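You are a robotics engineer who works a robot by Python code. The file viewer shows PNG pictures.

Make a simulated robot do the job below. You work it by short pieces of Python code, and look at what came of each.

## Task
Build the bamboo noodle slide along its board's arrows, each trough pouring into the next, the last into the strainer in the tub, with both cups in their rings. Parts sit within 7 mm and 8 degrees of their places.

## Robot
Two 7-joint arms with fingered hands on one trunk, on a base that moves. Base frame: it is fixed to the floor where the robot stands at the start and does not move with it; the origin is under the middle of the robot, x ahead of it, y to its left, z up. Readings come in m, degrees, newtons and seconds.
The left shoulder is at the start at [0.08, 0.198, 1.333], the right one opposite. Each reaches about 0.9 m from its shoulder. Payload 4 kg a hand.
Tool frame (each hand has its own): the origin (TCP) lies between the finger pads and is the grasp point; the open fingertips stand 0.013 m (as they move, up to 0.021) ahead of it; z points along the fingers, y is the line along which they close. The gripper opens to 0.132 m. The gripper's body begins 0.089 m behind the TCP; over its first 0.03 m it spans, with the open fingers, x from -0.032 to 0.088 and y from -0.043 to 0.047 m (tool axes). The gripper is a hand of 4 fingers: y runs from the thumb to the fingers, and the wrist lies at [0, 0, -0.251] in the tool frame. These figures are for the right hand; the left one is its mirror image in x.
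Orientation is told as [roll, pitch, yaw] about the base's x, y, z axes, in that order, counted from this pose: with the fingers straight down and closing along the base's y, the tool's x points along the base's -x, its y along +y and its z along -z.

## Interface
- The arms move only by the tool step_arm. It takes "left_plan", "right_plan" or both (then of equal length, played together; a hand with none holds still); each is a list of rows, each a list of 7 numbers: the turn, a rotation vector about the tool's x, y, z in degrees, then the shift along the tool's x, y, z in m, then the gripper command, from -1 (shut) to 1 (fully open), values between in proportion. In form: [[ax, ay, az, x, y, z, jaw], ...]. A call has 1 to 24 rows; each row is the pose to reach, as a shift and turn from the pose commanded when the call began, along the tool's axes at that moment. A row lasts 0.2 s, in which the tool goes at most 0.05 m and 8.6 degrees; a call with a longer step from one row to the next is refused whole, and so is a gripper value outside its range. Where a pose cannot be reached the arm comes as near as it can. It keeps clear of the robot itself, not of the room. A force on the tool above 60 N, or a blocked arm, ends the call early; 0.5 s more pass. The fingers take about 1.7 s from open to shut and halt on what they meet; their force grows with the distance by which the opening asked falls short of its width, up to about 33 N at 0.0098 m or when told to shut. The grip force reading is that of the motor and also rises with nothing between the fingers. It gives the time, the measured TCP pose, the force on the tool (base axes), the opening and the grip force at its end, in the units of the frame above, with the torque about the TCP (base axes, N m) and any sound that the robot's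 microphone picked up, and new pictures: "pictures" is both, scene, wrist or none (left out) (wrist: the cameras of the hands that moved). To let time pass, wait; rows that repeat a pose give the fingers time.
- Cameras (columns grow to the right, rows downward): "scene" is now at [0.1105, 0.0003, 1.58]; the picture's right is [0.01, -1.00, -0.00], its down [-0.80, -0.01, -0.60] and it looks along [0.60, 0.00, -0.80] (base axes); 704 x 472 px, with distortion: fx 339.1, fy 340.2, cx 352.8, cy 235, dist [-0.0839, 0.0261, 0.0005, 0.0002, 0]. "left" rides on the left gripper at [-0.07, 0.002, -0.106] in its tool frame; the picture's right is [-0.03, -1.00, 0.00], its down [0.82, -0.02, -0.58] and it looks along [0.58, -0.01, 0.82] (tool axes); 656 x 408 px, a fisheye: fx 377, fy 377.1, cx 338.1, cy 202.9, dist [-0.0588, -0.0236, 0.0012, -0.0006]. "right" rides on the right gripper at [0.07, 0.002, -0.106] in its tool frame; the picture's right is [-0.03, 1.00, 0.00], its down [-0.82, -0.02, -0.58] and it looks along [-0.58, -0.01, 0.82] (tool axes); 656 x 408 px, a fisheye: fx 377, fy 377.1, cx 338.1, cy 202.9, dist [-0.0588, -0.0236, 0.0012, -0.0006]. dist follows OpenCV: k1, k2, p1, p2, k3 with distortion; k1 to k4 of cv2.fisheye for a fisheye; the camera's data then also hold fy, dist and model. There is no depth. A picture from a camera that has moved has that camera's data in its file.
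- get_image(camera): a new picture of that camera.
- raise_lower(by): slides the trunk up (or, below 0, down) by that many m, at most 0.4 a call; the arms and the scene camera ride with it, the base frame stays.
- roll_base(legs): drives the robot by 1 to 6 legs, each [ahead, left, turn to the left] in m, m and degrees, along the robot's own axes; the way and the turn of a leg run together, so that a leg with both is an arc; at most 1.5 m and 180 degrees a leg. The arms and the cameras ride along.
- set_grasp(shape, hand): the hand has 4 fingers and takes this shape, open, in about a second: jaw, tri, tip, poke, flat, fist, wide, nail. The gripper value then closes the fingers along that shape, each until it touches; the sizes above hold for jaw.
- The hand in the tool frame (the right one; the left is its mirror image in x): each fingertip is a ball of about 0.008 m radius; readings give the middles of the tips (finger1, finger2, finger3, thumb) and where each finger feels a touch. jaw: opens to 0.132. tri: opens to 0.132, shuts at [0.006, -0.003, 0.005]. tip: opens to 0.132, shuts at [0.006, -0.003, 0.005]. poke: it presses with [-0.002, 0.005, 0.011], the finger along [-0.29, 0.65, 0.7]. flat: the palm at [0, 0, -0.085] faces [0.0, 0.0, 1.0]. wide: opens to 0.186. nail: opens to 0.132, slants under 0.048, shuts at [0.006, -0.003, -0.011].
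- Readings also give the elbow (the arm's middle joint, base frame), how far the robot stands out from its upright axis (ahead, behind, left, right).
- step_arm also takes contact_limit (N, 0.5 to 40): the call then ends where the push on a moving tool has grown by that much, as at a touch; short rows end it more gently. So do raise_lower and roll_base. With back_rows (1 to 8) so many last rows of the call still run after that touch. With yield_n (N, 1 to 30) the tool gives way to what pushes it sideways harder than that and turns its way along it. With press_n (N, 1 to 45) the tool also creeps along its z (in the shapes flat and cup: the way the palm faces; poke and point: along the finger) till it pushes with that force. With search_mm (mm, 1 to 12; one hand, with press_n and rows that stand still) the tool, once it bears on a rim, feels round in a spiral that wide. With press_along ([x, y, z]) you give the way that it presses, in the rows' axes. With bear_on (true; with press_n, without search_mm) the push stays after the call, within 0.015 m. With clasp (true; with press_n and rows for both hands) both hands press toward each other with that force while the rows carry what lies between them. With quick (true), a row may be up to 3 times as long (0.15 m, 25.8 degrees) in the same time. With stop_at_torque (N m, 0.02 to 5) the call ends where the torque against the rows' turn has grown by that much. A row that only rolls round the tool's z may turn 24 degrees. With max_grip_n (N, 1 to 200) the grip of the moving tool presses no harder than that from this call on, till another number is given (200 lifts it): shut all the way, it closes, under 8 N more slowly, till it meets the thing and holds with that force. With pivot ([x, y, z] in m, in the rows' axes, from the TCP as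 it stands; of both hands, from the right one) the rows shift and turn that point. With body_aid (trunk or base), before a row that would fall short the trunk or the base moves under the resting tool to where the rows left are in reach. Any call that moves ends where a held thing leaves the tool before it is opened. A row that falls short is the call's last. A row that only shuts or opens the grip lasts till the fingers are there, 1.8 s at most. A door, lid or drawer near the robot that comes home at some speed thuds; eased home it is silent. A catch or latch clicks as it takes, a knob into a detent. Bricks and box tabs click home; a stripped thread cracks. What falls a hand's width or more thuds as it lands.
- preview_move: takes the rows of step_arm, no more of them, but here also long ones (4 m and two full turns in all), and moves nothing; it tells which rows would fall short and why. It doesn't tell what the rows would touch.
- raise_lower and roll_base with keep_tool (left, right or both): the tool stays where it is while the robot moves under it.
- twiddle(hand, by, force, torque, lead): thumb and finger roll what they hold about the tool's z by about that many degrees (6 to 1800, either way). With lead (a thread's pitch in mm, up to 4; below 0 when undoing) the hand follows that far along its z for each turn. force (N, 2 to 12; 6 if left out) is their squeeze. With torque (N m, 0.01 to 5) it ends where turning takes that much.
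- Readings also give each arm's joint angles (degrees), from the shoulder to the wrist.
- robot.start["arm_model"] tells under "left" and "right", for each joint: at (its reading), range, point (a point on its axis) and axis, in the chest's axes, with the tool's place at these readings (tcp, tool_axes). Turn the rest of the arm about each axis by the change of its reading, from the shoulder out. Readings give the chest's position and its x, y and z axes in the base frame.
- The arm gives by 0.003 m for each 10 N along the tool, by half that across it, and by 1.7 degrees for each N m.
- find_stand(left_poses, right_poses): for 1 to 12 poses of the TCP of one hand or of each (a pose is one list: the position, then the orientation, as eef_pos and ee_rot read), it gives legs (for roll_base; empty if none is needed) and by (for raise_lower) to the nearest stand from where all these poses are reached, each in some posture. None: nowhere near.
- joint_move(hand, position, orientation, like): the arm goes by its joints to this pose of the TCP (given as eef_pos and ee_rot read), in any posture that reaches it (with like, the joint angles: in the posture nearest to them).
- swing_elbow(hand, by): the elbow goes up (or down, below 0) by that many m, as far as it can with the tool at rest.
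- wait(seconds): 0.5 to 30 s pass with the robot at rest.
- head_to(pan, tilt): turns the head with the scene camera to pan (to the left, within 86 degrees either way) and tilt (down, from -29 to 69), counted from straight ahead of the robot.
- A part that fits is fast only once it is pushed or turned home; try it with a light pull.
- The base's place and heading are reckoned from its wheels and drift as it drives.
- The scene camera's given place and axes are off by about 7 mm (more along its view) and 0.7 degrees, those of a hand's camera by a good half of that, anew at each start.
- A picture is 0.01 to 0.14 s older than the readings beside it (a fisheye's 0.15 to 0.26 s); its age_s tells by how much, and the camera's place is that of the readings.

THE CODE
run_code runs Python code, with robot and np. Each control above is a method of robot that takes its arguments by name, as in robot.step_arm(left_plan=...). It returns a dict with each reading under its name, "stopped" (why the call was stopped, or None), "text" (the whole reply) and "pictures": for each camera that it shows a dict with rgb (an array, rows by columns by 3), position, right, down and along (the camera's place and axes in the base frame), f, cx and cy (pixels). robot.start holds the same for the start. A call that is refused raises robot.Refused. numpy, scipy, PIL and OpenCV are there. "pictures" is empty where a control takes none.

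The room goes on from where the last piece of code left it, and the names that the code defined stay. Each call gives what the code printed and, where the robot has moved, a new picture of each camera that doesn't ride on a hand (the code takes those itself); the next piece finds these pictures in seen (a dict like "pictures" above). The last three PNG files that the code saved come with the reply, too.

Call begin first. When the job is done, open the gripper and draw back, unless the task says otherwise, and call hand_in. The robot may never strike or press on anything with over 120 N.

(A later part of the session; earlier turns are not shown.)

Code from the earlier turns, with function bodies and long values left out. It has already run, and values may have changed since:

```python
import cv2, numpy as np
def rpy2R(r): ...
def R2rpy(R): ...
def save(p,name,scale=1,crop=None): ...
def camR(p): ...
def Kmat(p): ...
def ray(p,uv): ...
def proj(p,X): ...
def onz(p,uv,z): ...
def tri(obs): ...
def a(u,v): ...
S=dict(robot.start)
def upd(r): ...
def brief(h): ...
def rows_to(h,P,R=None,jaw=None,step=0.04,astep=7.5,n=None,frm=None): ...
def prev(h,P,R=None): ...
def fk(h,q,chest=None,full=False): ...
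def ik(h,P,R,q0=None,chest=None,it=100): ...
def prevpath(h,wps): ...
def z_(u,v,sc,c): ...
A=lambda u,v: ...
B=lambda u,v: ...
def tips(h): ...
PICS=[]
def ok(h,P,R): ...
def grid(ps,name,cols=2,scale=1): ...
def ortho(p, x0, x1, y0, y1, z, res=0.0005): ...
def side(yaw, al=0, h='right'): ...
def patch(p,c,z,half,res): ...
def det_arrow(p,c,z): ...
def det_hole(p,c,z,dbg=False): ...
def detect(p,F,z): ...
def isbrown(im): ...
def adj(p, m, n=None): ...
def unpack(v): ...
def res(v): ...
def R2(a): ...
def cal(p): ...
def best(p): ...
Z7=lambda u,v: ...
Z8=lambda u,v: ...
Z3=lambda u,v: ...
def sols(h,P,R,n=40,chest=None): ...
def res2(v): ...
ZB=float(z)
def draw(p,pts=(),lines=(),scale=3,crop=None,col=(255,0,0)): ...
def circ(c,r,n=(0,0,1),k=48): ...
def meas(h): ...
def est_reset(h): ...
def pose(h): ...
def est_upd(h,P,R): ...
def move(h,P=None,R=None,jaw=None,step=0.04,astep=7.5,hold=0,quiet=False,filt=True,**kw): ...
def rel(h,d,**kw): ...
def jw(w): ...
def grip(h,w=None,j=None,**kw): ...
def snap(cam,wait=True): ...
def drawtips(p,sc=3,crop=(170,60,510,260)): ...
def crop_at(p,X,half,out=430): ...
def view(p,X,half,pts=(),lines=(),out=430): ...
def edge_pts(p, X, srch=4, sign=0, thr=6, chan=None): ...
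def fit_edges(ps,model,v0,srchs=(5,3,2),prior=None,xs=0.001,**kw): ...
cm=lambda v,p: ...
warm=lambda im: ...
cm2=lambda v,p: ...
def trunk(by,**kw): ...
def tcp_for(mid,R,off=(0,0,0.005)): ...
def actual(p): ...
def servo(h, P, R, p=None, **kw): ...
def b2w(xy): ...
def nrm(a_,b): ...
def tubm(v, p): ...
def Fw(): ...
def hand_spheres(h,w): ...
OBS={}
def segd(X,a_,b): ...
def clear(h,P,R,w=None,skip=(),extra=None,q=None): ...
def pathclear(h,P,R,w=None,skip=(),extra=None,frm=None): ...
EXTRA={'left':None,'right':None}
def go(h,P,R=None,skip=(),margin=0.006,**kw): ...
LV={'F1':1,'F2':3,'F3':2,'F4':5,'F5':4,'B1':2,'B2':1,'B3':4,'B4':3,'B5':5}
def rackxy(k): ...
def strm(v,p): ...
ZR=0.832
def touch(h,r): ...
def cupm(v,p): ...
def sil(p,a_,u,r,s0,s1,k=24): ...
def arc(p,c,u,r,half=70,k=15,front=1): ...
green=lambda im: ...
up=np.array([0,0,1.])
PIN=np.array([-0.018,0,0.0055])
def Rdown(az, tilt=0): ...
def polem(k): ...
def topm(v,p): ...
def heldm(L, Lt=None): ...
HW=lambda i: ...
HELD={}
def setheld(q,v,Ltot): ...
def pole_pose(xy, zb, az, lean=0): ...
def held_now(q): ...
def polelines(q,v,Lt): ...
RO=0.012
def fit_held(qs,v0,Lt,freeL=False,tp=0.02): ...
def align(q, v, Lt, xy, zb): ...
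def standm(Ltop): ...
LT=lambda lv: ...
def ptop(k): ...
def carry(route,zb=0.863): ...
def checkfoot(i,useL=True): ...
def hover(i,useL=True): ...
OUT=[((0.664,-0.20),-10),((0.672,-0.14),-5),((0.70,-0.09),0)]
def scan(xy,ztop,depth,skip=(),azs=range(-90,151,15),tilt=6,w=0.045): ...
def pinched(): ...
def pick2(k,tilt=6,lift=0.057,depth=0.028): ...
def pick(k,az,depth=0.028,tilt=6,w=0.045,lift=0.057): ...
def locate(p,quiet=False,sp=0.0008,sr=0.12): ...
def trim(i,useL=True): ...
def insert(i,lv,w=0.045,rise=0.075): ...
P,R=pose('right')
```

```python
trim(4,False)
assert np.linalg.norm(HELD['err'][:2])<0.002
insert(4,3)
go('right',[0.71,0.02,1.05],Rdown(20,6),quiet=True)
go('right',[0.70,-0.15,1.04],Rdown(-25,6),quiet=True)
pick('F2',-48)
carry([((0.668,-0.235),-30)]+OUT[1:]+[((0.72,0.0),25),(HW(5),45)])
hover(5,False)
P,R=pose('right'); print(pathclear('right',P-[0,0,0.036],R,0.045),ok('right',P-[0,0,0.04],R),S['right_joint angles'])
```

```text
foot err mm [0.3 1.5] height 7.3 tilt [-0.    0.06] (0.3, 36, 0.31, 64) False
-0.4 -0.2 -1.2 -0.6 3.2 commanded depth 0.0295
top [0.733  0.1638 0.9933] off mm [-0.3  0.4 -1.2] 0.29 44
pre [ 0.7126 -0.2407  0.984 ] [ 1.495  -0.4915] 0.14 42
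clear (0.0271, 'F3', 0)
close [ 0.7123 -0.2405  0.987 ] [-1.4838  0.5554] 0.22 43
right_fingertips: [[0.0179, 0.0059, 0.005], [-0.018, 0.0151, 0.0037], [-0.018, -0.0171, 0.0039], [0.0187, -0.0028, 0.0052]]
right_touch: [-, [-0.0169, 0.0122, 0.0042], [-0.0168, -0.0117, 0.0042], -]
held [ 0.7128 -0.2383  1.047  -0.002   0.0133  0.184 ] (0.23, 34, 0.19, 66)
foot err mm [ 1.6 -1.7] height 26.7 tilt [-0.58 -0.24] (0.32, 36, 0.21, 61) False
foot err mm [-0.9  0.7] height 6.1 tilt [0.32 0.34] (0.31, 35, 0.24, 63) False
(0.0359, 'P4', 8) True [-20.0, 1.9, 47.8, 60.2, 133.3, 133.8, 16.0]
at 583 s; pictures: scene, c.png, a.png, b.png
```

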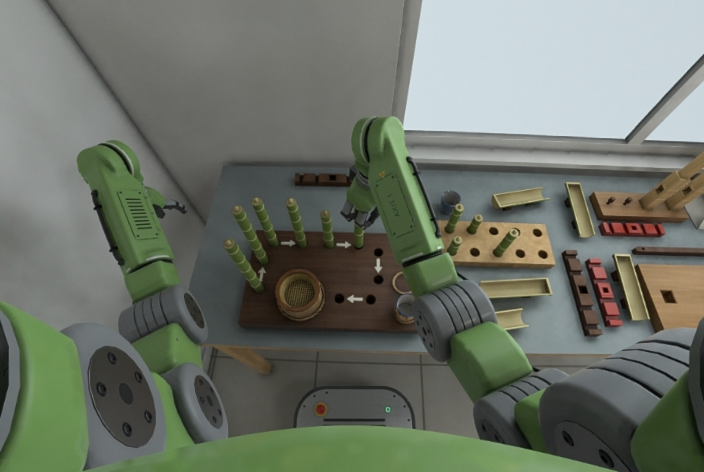

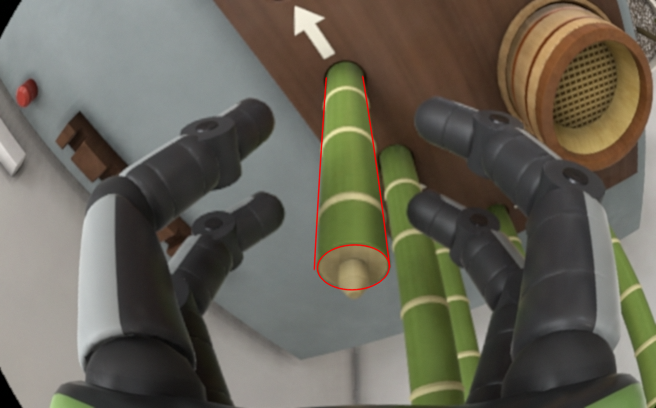

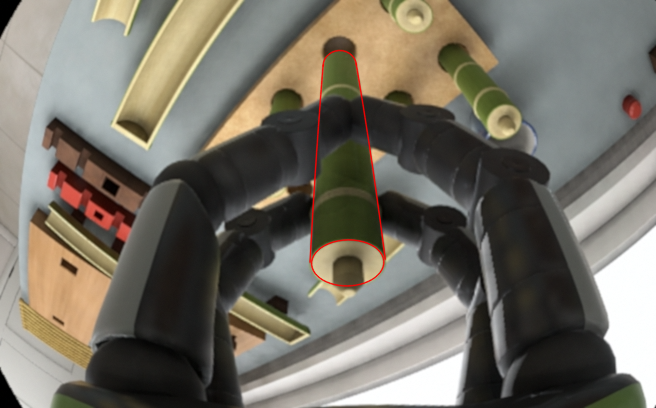

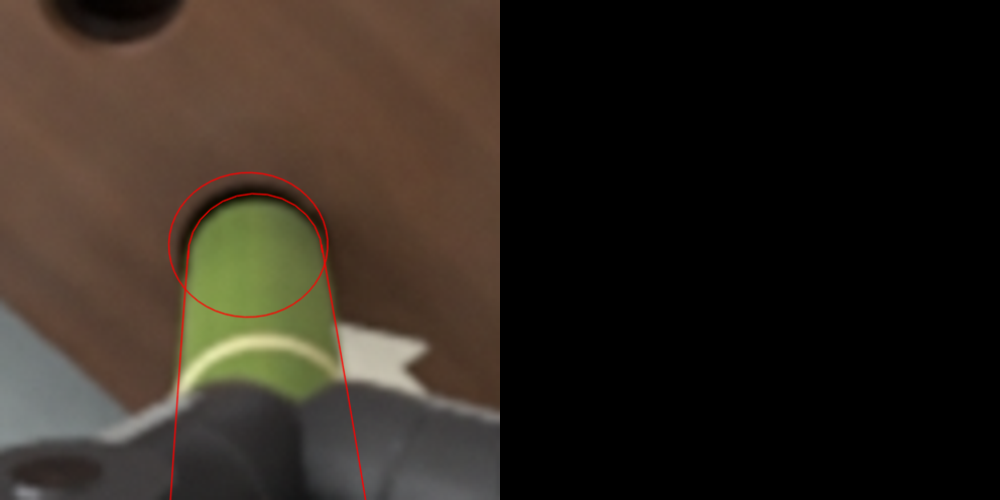

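```python
insert(5,3)
go('right',[0.69,-0.05,1.04],Rdown(5,6),quiet=True)
go('right',[0.69,-0.20,1.02],Rdown(-20,6),quiet=True)
pick('F3',-28,depth=0.022)
carry([((0.668,-0.29),-22)]+OUT+[((0.70,-0.03),30),(HW(6),48)])
hover(6,False)
P,R=pose('right'); print(pathclear('right',P-[0,0,0.036],R,0.045),ok('right',P-[0,0,0.04],R),S['right_joint angles'])
```

```text
-0.3 0.0 0.1 -0.3 -0.8 2.1 3.0 4.8 commanded depth 0.034
top [0.7291 0.0853 0.9924] off mm [-1.3  1.9 -2.1] 0.23 43
pre [ 0.7083 -0.3044  0.9399] [ 0.7932 -0.3568] 0.2 50
clear (0.0486, 'B2', 7)
close [ 0.7086 -0.3047  0.9423] [-1.8826  1.0023] 0.32 49
right_fingertips: [[0.0188, 0.0052, 0.0044], [-0.0194, 0.017, 0.004], [-0.0176, -0.017, 0.0049], [0.0187, -0.004, 0.0043]]
right_touch: [-, [-0.0177, 0.012, 0.0039], [-0.0188, -0.0123, 0.005], -]
held [ 0.7097 -0.3028  0.9992 -0.0111  0.0015  0.139 ] (0.27, 36, 0.22, 57)
foot err mm [-0.3 -0.4] height 25.2 tilt [0.21 0.23] (0.26, 38, 0.28, 51) True
foot err mm [-0.6 -2.1] height 6.8 tilt [0.79 0.39] (0.19, 33, 0.42, 52) True
(0.0375, 'P5', 6) True [-13.3, -7.9, 47.3, 68.5, 136.6, 129.5, 9.2]
at 637 s; pictures: scene, c.png, a.png, b.png
```

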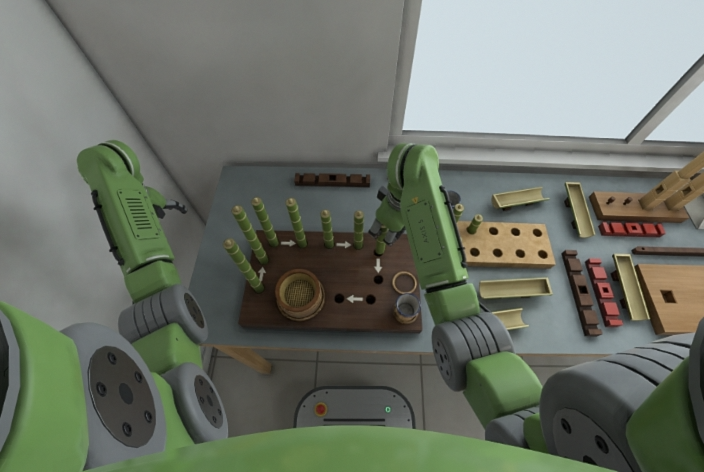

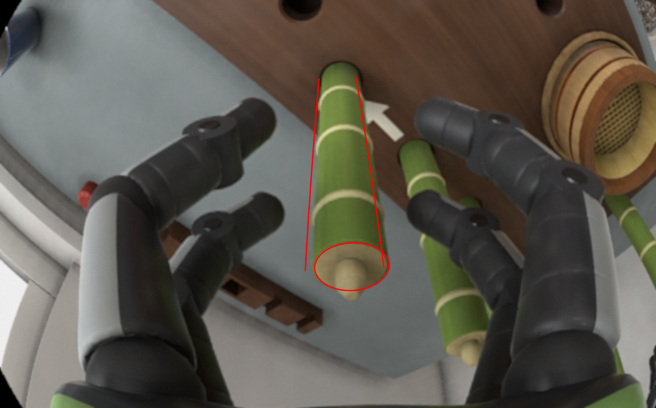

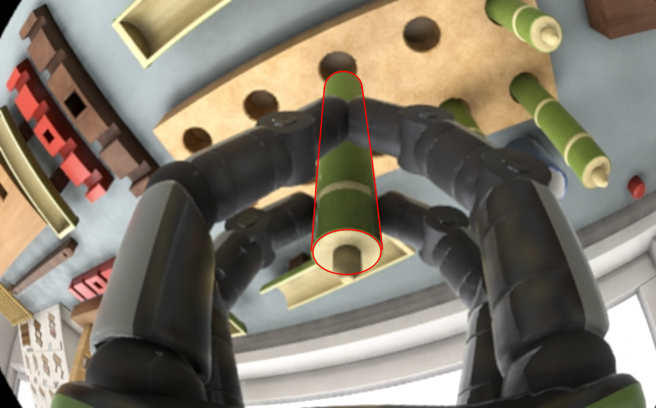

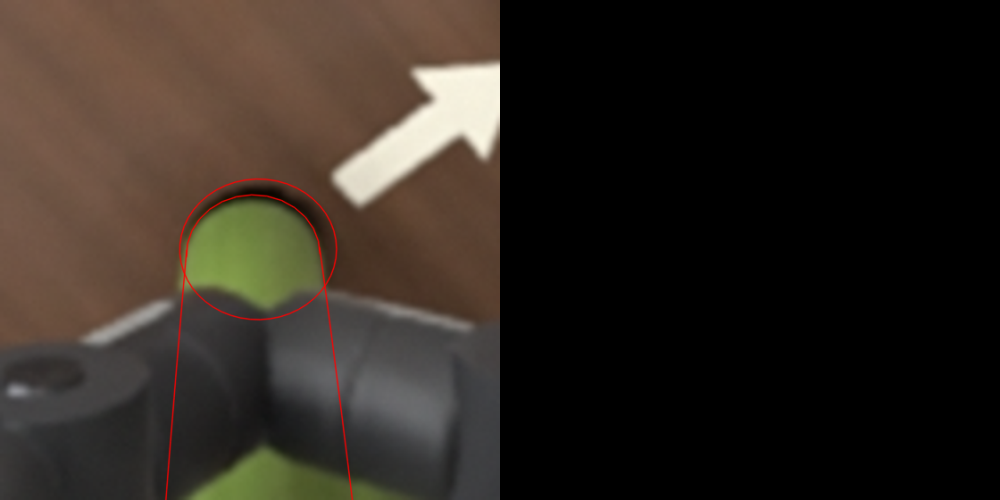

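```python
HELD['err'][:2]*=0.7
trim(6,False)
assert np.linalg.norm(HELD['err'][:2])<0.002
insert(6,2,rise=0.07)
go('right',[0.70,-0.05,1.01],Rdown(15,6),quiet=True)
pick('B1',-10,depth=0.022)
carry([((0.76,-0.11),-5),((0.68,-0.03),5),(HW(7),10)],zb=0.866)
hover(7,False)
P,R=pose('right'); print(pathclear('right',P-[0,0,0.036],R,0.045),ok('right',P-[0,0,0.04],R),S['right_joint angles'])
```

```text
foot err mm [-0.8 -1. ] height 5.1 tilt [1.02 0.57] (0.2, 35, 0.5, 54) True
-0.3 -0.3 -0.6 -0.3 -0.3 -0.5 0.0 1.0 3.4 commanded depth 0.0355
top [0.7099 0.0322 0.9436] off mm [ 1.4  3.  -5.9] 0.13 43
pre [ 0.783  -0.1775  0.9435] [-1.6835  2.7895] 0.17 50
clear (0.0212, 'B2', 0)
close [ 0.783  -0.1778  0.9444] [-2.3831 -0.5429] 0.34 48
right_fingertips: [[0.0182, 0.0061, 0.0037], [-0.018, 0.0164, 0.0042], [-0.0183, -0.0179, 0.004], [0.0191, -0.0038, 0.0037]]
right_touch: [-, [-0.018, 0.0119, 0.0044], [-0.0185, -0.0107, 0.0034], -]
held [ 0.7843 -0.1758  1.0002 -0.0024 -0.0024  0.139 ] (0.23, 34, 0.34, 48)
foot err mm [-0.3 -3.6] height 35.6 tilt [-0.38 -0.56] (0.38, 40, 0.32, 54) True
foot err mm [2.  1.7] height 0.1 tilt [0.81 0.57] (0.32, 38, 0.42, 51) True
(0.0368, 'cupA', 12) True [-23.0, -20.8, 43.8, 87.9, 128.4, 133.7, 52.4]
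at 692 s; pictures: scene, c.png, a.png, b.png
```

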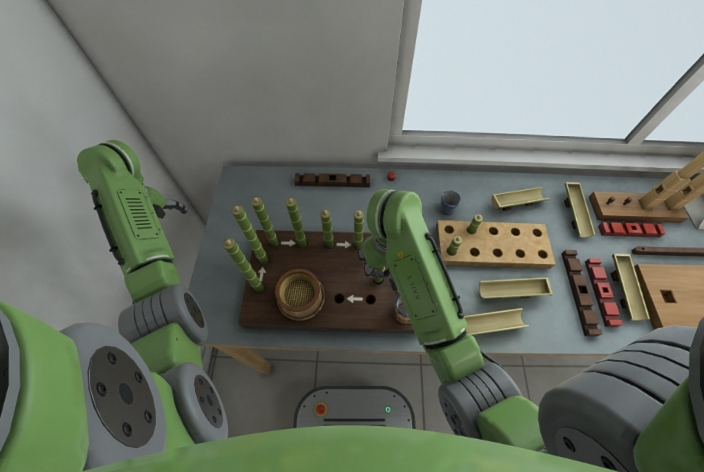

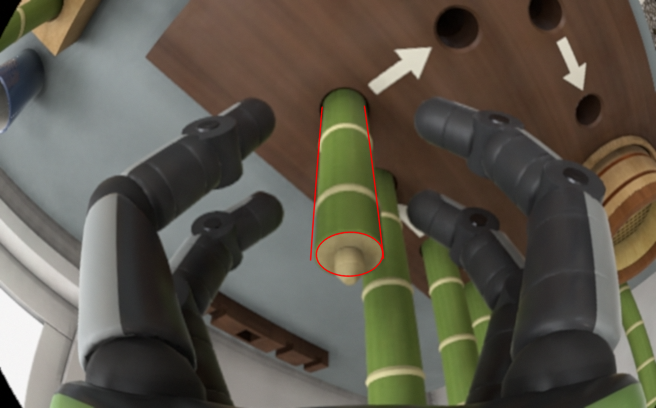

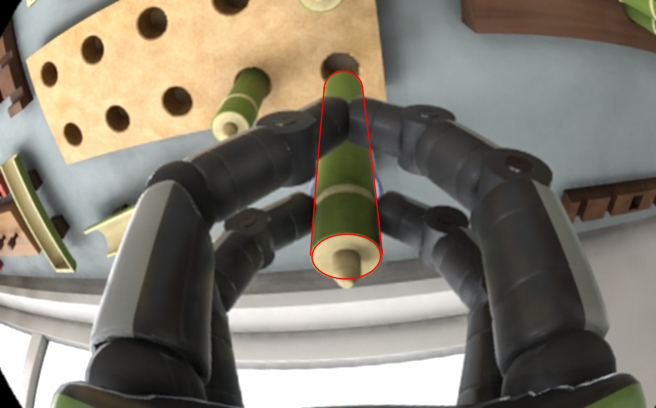

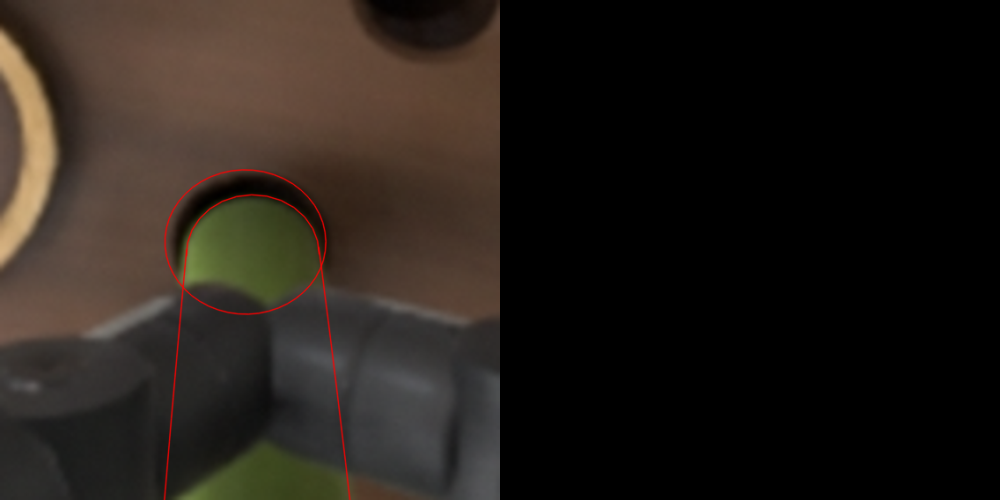

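```python
def fit_held(qs,v0,Lt,freeL=False,tp=0.02):
    Pt,Rt=qs[0]['tcp']; zt=(Pt+Rt@PIN)[2]+HELD['depth']
    def m(v,p):
        u=-nrm(v[3],v[4]); top=v[:3]; L_=v[5]
        return sil(p,top,u,RO,max(0.004,L_-0.11),L_-0.004,40)+[arc(p,top+u*L_,u,RO,65,15)]
    v=np.r_[v0[:5],Lt]
    d=v0[:3]-qs[0]['position']; c0=qs[0]['position']+d*(zt-qs[0]['position'][2])/d[2]
    c,m1,n1=fit_edges([qs[0]],lambda c,p:[circ([c[0],c[1],zt],c[2],-nrm(*v0[3:5]),40)],[*c0[:2],0.0117],srchs=(6,3,2)); c=np.r_[c[:2],zt]; v[:3]=c
    pri=lambda w:np.r_[(w[:3]-c)/0.00005,(w[3:5]-v0[3:5])/tp,(w[5]-Lt)/(0.01 if freeL else 0.00005)]
    v,m2,n2=fit_edges(qs,m,v,srchs=(5,3,2),xs=[.001]*3+[.004]*2+[.001],prior=pri,chan=green,thr=4)
    return v,(round(m1,2),n1,round(m2,2),n2)
HELD['depth']=0.0225
qs,v,Lt,foot=checkfoot(7,False); HELD['err']=foot-np.r_[HW(7),ZB]; setheld(qs[0],v,HELD['L']); print(brief('right'))
trim(7,False)
```

```text
foot err mm [0.6 1.3] height 1.9 tilt [0.53 0.6 ] (0.33, 37, 0.26, 46) True
right pos [0.6099, 0.0321, 0.9584] rot [-1.0, -5.6, 10.3] F [-1.3, -0.1, -0.5] T [-0.03, 0.0, 0.0] w 0.0071 g 19.2 q [-23.0, -20.8, 43.8, 87.9, 128.4, 133.7, 52.4] stop None
foot err mm [-0.8  0.2] height 5.1 tilt [0.92 0.72] (0.43, 37, 0.32, 51) True
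at 698 s; pictures: scene, b.png
```

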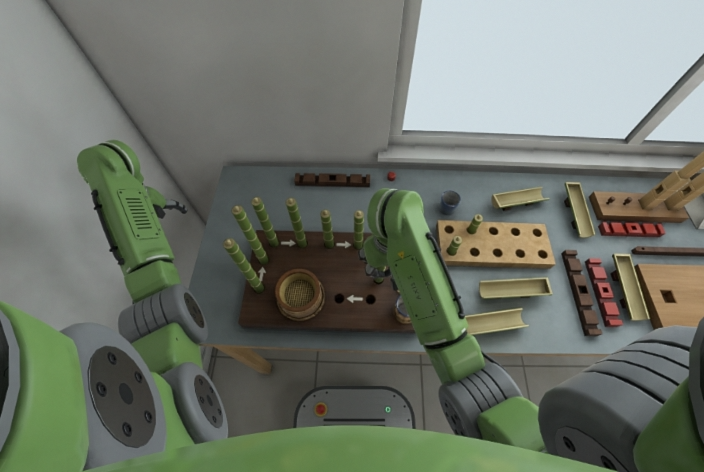

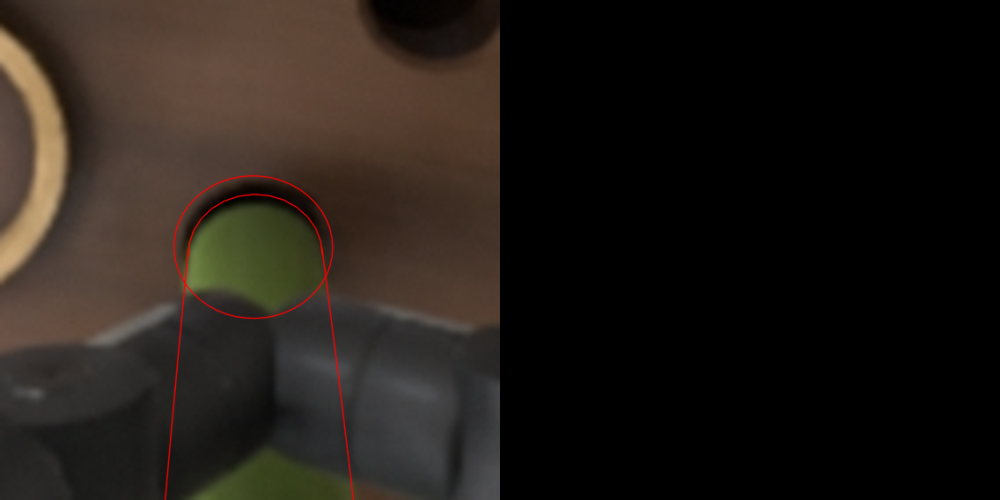

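```python
HELD['err'][:2]*=0.3
insert(7,2,rise=0.07)
go('right',[0.70,-0.10,1.0],Rdown(-10,6),quiet=True)
# candidate observer poses for the left hand
for P,R in [([0.50,0.50,1.05],side(20,70,'left')),([0.47,0.22,0.98],side(-35,45,'left')),([0.50,0.20,0.97],side(-45,40,'left')),([0.48,0.24,1.0],[0,-10,125])]:
    if np.array(R).shape==(3,): R=rpy2R(R)
    print(P,clear('left',np.array(P),R,0.132),[q.round(0) for q in sols('left',P,R,10)])
print(brief('left'))
```

```text
-0.2 -0.6 -1.2 -0.4 -0.5 1.5 3.6 commanded depth 0.0325
top [0.6285 0.0328 0.9457] off mm [-0.   0.7 -3.8] 0.29 47
[0.5, 0.5, 1.05] (0.0895, 'P0', 1) [array([  51.,  -65.,   80.,   96.,  152.,  115., -157.]), array([  51.,  -44.,   54.,  113.,   59., -133.,  112.])]
[0.47, 0.22, 0.98] (0.0727, 'tub', 18) [array([ 29., -65.,  19., 132.,  66., -81.,  39.])]
[0.5, 0.2, 0.97] (0.0374, 'tub', 18) [array([ 25., -62.,  30., 117.,  74., -85.,  35.]), array([  25.,  -56.,   21.,  123., -157.,   87.,  166.])]
[0.48, 0.24, 1.0] (0.0634, 'P0', 1) [array([-22., -61.,  80.,  86., 112., 150.,  -7.]), array([ -22.,  -55.,   72.,   92.,   64., -159.,  -56.])]
left pos [0.6901, 0.5593, 0.981] rot [-0.2, -7.7, 74.9] F [0.5, 0.0, 0.1] T [-0.01, 0.0, 0.01] w 0.1302 g 0.0 q [30.2, 3.3, 45.5, 57.5, 130.7, 125.2, -90.1] stop None
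at 716 s; pictures: scene, c.png
```

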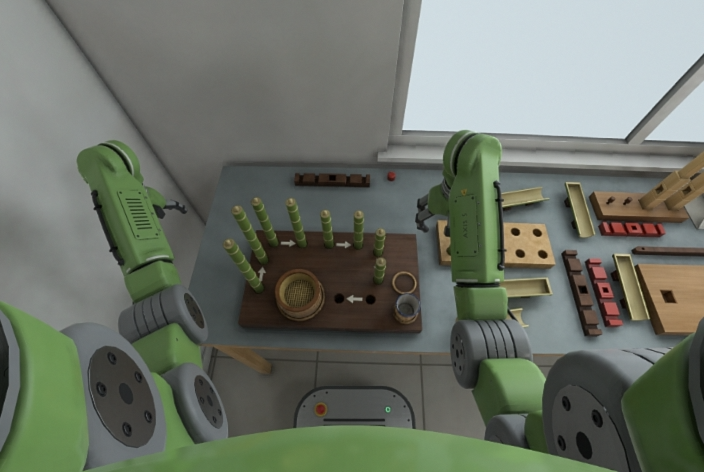

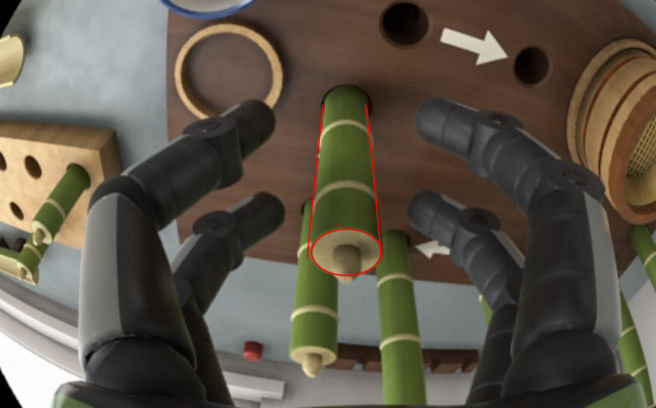

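```python
keep=dict(OBS)
for k,i in [('B2',8),('F1',9)]:
    print(k,'pick'); scan(rackxy(k),ptop(k),0.018,(k,),tilt=12); OBS.pop(k); zt=1.0845-0.045*(5-LV[k])
    print(i,'place'); scan(HW(i),zt,0.018,tilt=12); OBS['P%d'%i]=([*HW(i),ZB],[*HW(i),zt+0.004],0.012)
OBS.clear(); OBS.update(keep)
HELD['depth']=0.0185
pick('B2',-42,depth=0.018,tilt=12)
```

```text
B2 pick
-90:11 -75:18 -60:31 -45:41 -30:30 -15:16 0:11 15:16 30:29 45:31 60:38 75:46 90:55 105:54 120:52! 135:44! 150:37!
8 place
-90:8 -75:17 -60:27 -45:24 -30:19 -15:18 0:9 15:2 30:0 45:6 60:-3 75:-12 90:-9 105:-15 120:-18 135:-10 150:4
F1 pick
-90:63 -75:69 -60:83 -45:96 -30:100 -15:111 0:121 15:121 30:117 45:111 60:105 75:101 90:98 105:89 120:83 135:82 150:86
9 place
-90:2 -75:-7 -60:-12 -45:-12 -30:-8 -15:0 0:5 15:7 30:2 45:-2 60:7 75:20 90:27 105:4 120:-6 135:-2 150:6
pre [ 0.7817 -0.2431  0.8947] [0.6293 1.0211] 0.24 50
clear (0.0411, 'F1', 28)
close [ 0.7818 -0.2432  0.8962] [-2.5096  0.7681] 0.25 46
right_fingertips: [[0.0175, 0.0068, 0.0049], [-0.0173, 0.0165, 0.0041], [-0.0175, -0.0165, 0.0039], [0.0178, -0.0028, 0.004]]
right_touch: [-, [-0.0186, 0.0115, 0.0036], [-0.0179, -0.0116, 0.004], -]
held [ 0.7774 -0.2386  0.9599  0.0068  0.0007  0.094 ] (0.18, 34, 0.28, 25)
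at 729 s; pictures: scene, a.png
```

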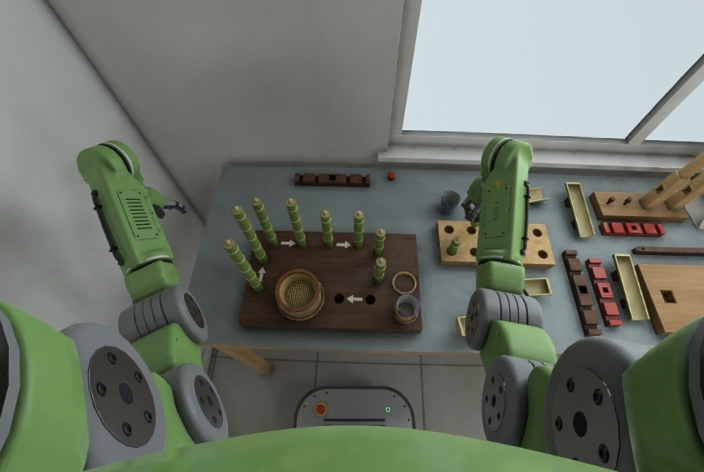

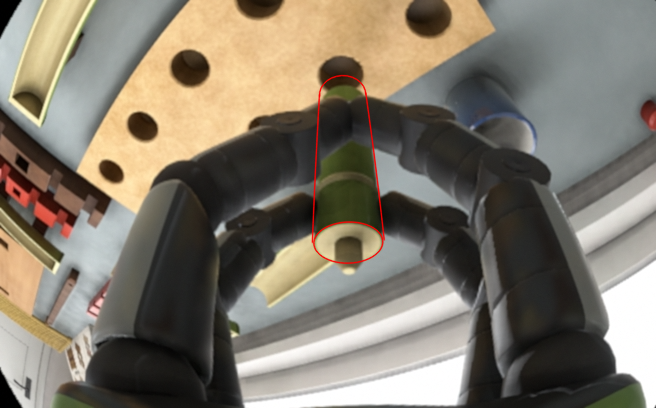

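```python
p=snap('right'); q=cal(p); v=held_now(q); print(v,p['tcp'][0]+p['tcp'][1]@PIN)
a1=draw(q,[],polelines(q,v,HELD['L'])+topm(v,0),5,(280,50,420,290)); pbefore=PICS[-4]
a0=draw(cal(pbefore),[],[],5,(280,50,420,290))
grid([a0,a1],'a.png')
print([ (x['id'],x['cam'],x['tcp'][0].round(4)) for x in PICS[-6:]])
```

```text
[ 0.7775 -0.2386  0.9599  0.0069  0.0007] [ 0.7799 -0.2424  0.9413]
[(121, 'right', array([0.6106, 0.0289, 0.9274])), (122, 'right', array([ 0.7674, -0.2328,  0.9402])), (123, 'right', array([ 0.7703, -0.2315,  0.8841])), (124, 'right', array([ 0.7669, -0.2292,  0.8838])), (125, 'right', array([ 0.7658, -0.2298,  0.9429])), (126, 'right', array([ 0.7659, -0.2298,  0.9429]))]
at 730 s; pictures: scene, a.png
```

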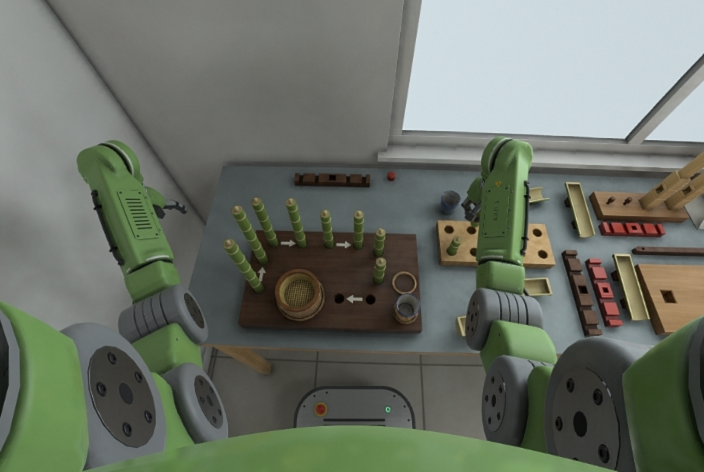

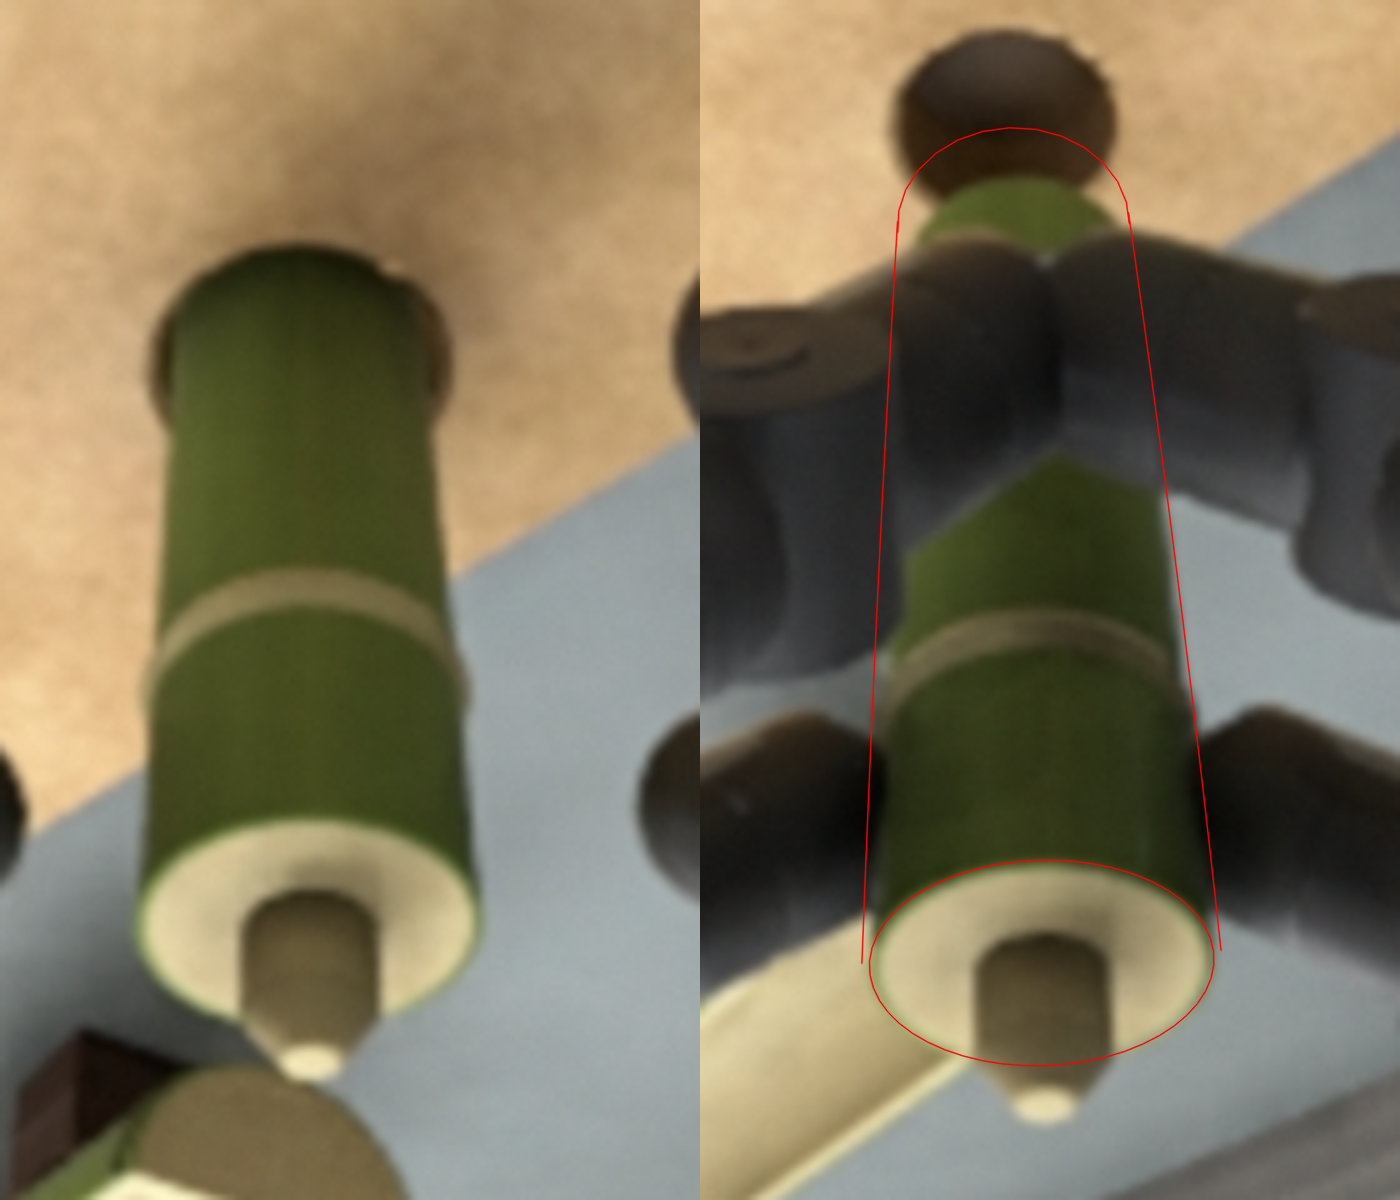

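```python
qb=cal(PICS[123]); qa=cal(PICS[122])
def m(v,p): return sil(p,np.r_[v[:2],ZR],up,v[3],0.006,0.06,30)+[circ(v[:3],v[4],k=40)]
v,m1,n1=fit_edges([qa,qb],m,[0.7817,-0.2431,0.896,0.0118,0.0113],srchs=(3,2,2)); print(v,m1,n1)
def m(v,p): return sil(p,np.r_[v[:2],ZR],up,v[3],0.006,0.06,30)+[circ(v[:3],v[4],k=40),arc(p,np.r_[v[:2],ZR],up,0.0143,110,25)[np.r_[0:7,18:25]]]
v,m1,n1=fit_edges([qb],m,v,srchs=(3,2,2)); print(v,m1,n1,'pinch z',(PICS[124]['tcp'][0]+PICS[124]['tcp'][1]@PIN))
a0=draw(qb,[],m(v,qb),5,(280,50,420,290))
HELD['depth']=v[2]-(PICS[124]['tcp'][0]+PICS[124]['tcp'][1]@PIN)[2]; HELD['L']=0.274-(1.080-v[2]); print(HELD)
v0=held_now(q); v0[3:]=0
v6,st=fit_held([q],v0,HELD['L']); print(v6,st); v6,st=fit_held([q],v6,HELD['L']); print(v6,st)
setheld(q,v6[:5],HELD['L'])
grid([a0,draw(q,[],polelines(q,v6[:5],HELD['L'])+topm(v6,0),5,(280,50,420,290))],'a.png')
```

```text
[ 0.7797 -0.2412  0.8984  0.0116  0.0112] 0.3239926448453333 183
[ 0.7811 -0.2424  0.8969  0.0117  0.0113] 0.22259978707698452 106 pinch z [ 0.7809 -0.2417  0.8822]
{'top': array([-0.0178,  0.0013, -0.0135]), 'u': array([ 0.2162, -0.0078,  0.9763]), 'L': np.float64(0.09091214880070464), 'tilt': 12, 'err': array([-0.0003,  0.0001,  0.0051]), 'depth': np.float64(0.014688242655094719)}
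[ 0.7814 -0.242   0.956  -0.0114 -0.0072  0.0909] (0.19, 33, 0.63, 49)
[ 0.7814 -0.242   0.956  -0.014  -0.0054  0.0909] (0.21, 35, 0.48, 46)
at 730 s; pictures: a.png
```

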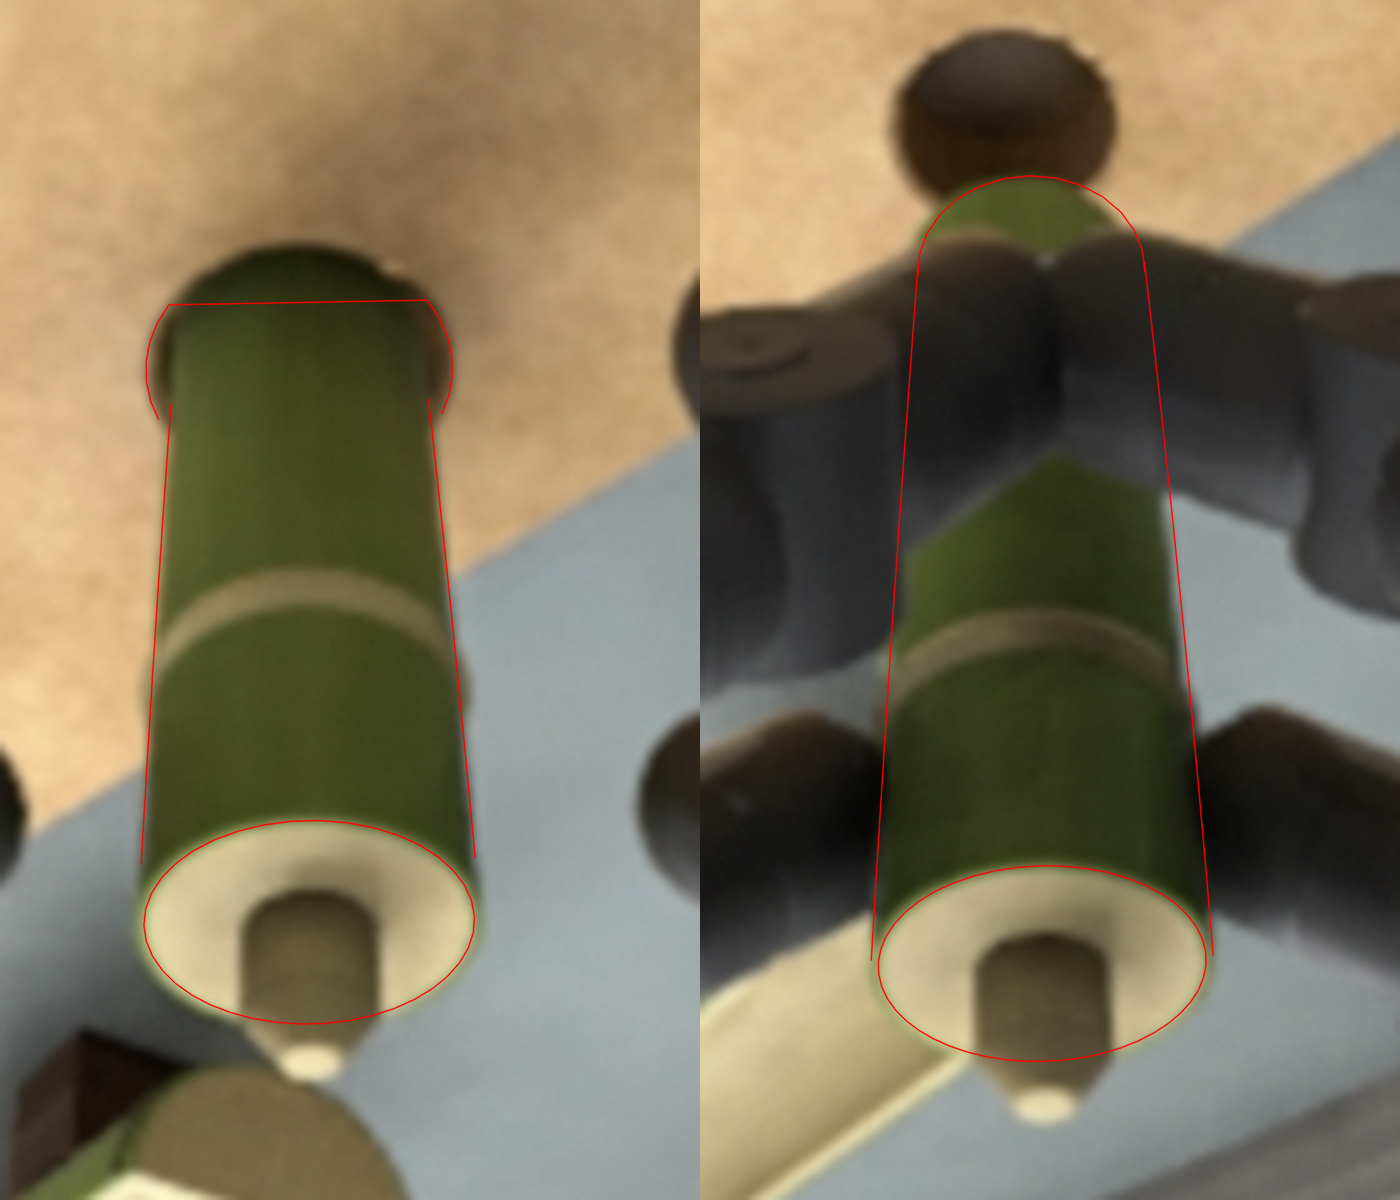

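```python
def ptop(k): return 0.8965+0.046*(LV[k]-1)
LT=lambda lv:0.274-0.046*(5-lv)
ZP=lambda lv:1.0845-0.046*(5-lv)
carry([((0.77,-0.235),-40),((0.68,-0.08),-40),(HW(8),-52)],zb=0.975)
carry([(HW(8),-52)],zb=0.865)
hover(8,False)
P,R=pose('right'); print(pathclear('right',P-[0,0,0.036],R,0.045),ok('right',P-[0,0,0.04],R),S['right_joint angles'])
s=locate(snap('scene')); save(view(s,[*HW(8),ZB+0.02],0.08,[],[],600),'c.png')
```

```text
foot err mm [-1.2 -3.2] height 27.8 tilt [0.75 0.44] (0.19, 37, 0.34, 41) True
foot err mm [-0.1  0. ] height 7.0 tilt [ 0.31 -0.25] (0.1, 37, 0.46, 39) True
(0.0282, 'cupA', 1) True [-39.8, -28.8, 53.7, 76.0, 123.7, 125.6, 135.0]
locate [11] rot [0.05 0.78 0.08] mm [-0.6  0.2 -0.3] rms 2.17
at 740 s; pictures: scene, b.png, c.png
```

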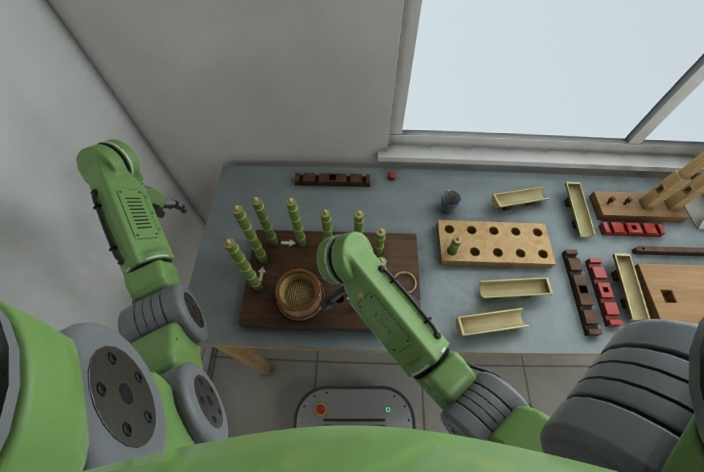

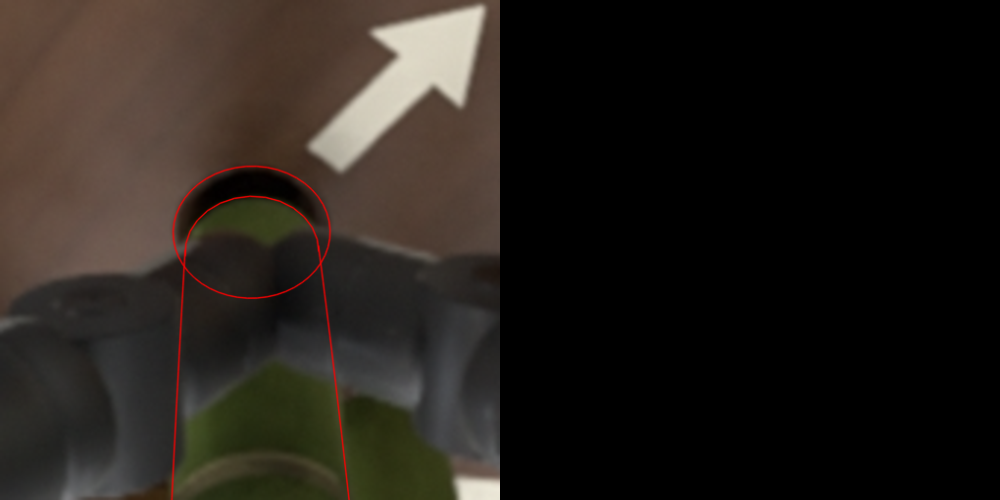

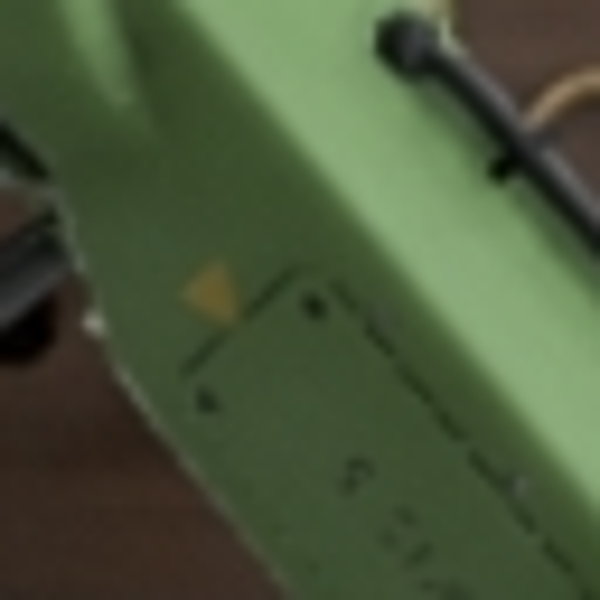

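```python
import inspect
def insert(i,lv,w=0.045,rise=0.075):
    h='right'; e=HELD['err']; assert np.linalg.norm(e[:2])<0.003
    rel(h,[*(-0.6*e[:2]),0],filt=False,quiet=True)
    r=rel(h,[0,0,-(e[2]+0.022)],step=0.002,contact_limit=4,filt=False,quiet=True); assert not r['stopped']
    went=0.022
    for j in range(10):
        r=rel(h,[0,0,-0.0015],filt=False,hold=2,quiet=True); went+=0.0015; print(S['right_ft_force'][2],end=' ')
        if S['right_ft_force'][2]>3: break
    print('commanded depth',round(went,4)); assert S['right_ft_force'][2]>3 and went>0.027
    rel(h,[0,0,0.002],filt=False,quiet=True)
    grip(h,w); EXTRA[h]=None
    pR=snap(h); qR=locate(pR,True); zt=ZP(lv)
    c,m1,n1=fit_edges([qR],topm,[*HW(i),zt],srchs=(8,4,2)); print('top',c,'off mm',((c-[*HW(i),zt])*1000).round(1),round(m1,2),n1)
    OBS['P%d'%i]=([*HW(i),ZB],[*HW(i),zt+0.004],0.012)
    save(draw(qR,[],topm(c,0)+sil(qR,np.r_[HW(i),ZB],up,RO,0,zt-ZB),1),'c.png')
    go(h,pose(h)[0]+[0,0,rise],step=0.02,skip=('P%d'%i,),margin=0.002,quiet=True)
insert(8,1,rise=0.12)
go('right',[0.66,-0.08,1.01],Rdown(-15,12),quiet=True)
HELD['depth']=0.0165; RKD=np.array([0.001,0.0])
pick('F1',0,depth=0.016,tilt=12)
carry([((0.71,-0.16),0),((0.66,-0.02),30),(HW(9),86)],zb=0.975)
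carry([(HW(9),86)],zb=0.865)
hover(9,False)
P,R=pose('right'); print(pathclear('right',P-[0,0,0.036],R,0.045),ok('right',P-[0,0,0.04],R),S['right_joint angles'])
```

```text
0.3 0.3 0.7 -0.2 0.8 2.9 5.7 commanded depth 0.0325
top [0.5733 0.055  0.9005] off mm [-1.   0.9  0. ] 0.21 43
pre [ 0.7136 -0.1744  0.8965] [-0.1858  0.7246] 0.52 49
clear (0.1205, 'cupA', 21)
close [ 0.7122 -0.1747  0.8973] [-0.8647  0.2527] 0.54 43
right_fingertips: [[0.018, 0.0072, 0.0049], [-0.0174, 0.0173, 0.0039], [-0.0184, -0.0156, 0.004], [0.0185, -0.0033, 0.0033]]
right_touch: [-, [-0.0193, 0.0131, 0.0048], [-0.0175, -0.0113, 0.0038], -]
held [ 0.7148 -0.1758  0.953  -0.0106 -0.0203  0.09  ] (0.52, 16, 0.3, 27)
foot err mm [ 0.2 -2.9] height 27.4 tilt [0.32 0.61] (0.62, 13, 0.24, 28) True
foot err mm [-4.8  1.9] height 5.9 tilt [2.59 0.62] (0.5, 15, 0.51, 36) True
(0.0288, 'P7', 17) True [-29.9, -33.1, 63.3, 66.8, 154.4, 107.9, -0.6]
at 778 s; pictures: scene, c.png, a.png, b.png
```

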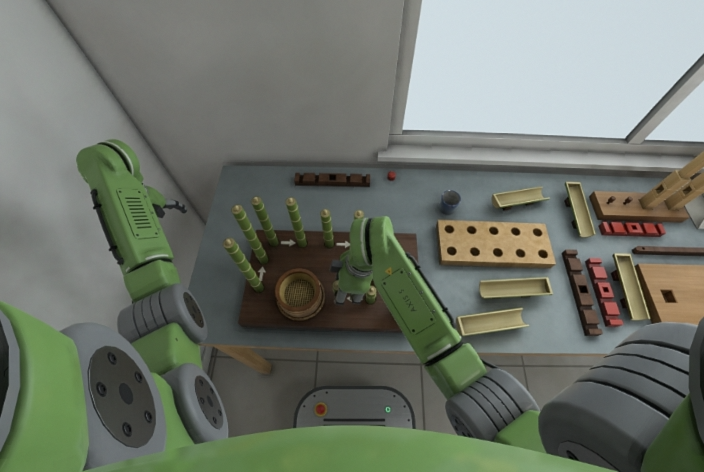

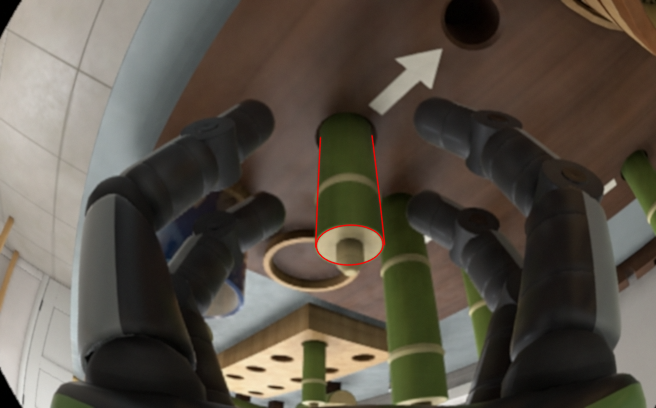

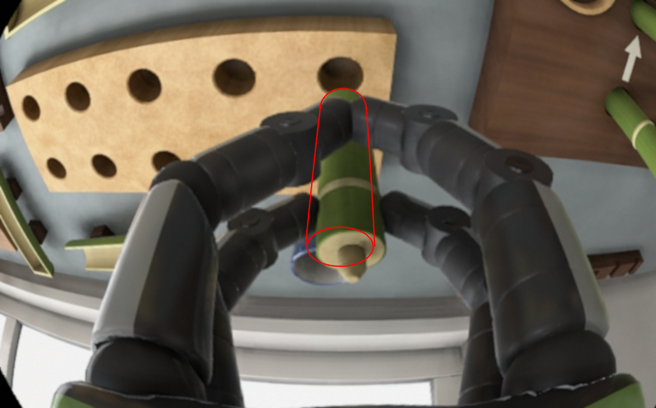

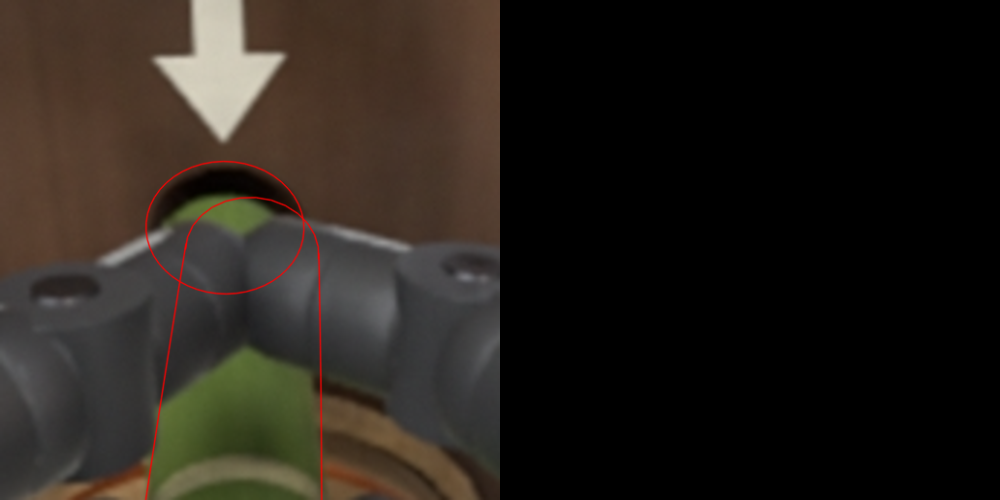

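```python
p=snap('right'); q=locate(p); Pt,Rt=q['tcp']
top=onz(q,[(350,247)],(Pt+Rt@PIN)[2]+HELD['depth'])[0]
ft=onz(q,[(343,106)],top[2]-0.09)[0]; u=top-ft
v6,st=fit_held([q],np.r_[top,u[0]/u[2],u[1]/u[2]],0.09); print(v6,st); v=v6[:5]; setheld(q,v,0.09); foot=v[:3]-nrm(*v[3:])*0.09; print((foot-[*HW(9),ZB])*1000,brief('right'))
save(draw(q,[],polelines(q,v,0.09)+topm(v,0)+[circ([*HW(9),ZB],0.0145)],5,(280,50,420,290)),'a.png')
```

```text
locate [12] rot [ 0.01 -0.03  0.01] mm [0.2 0.2 0.3] rms 0.2
[ 0.5735  0.1379  0.9336 -0.039   0.0314  0.09  ] (0.27, 35, 0.54, 56)
[-0.1433  1.0411  5.9466] right pos [0.5743, 0.1161, 0.917] rot [-1.8, -11.7, 86.4] F [-0.6, -0.4, -0.6] T [-0.02, 0.01, 0.03] w 0.0054 g 20.2 q [-29.9, -33.1, 63.3, 66.8, 154.4, 107.9, -0.6] stop None
at 778 s; pictures: scene, a.png
```

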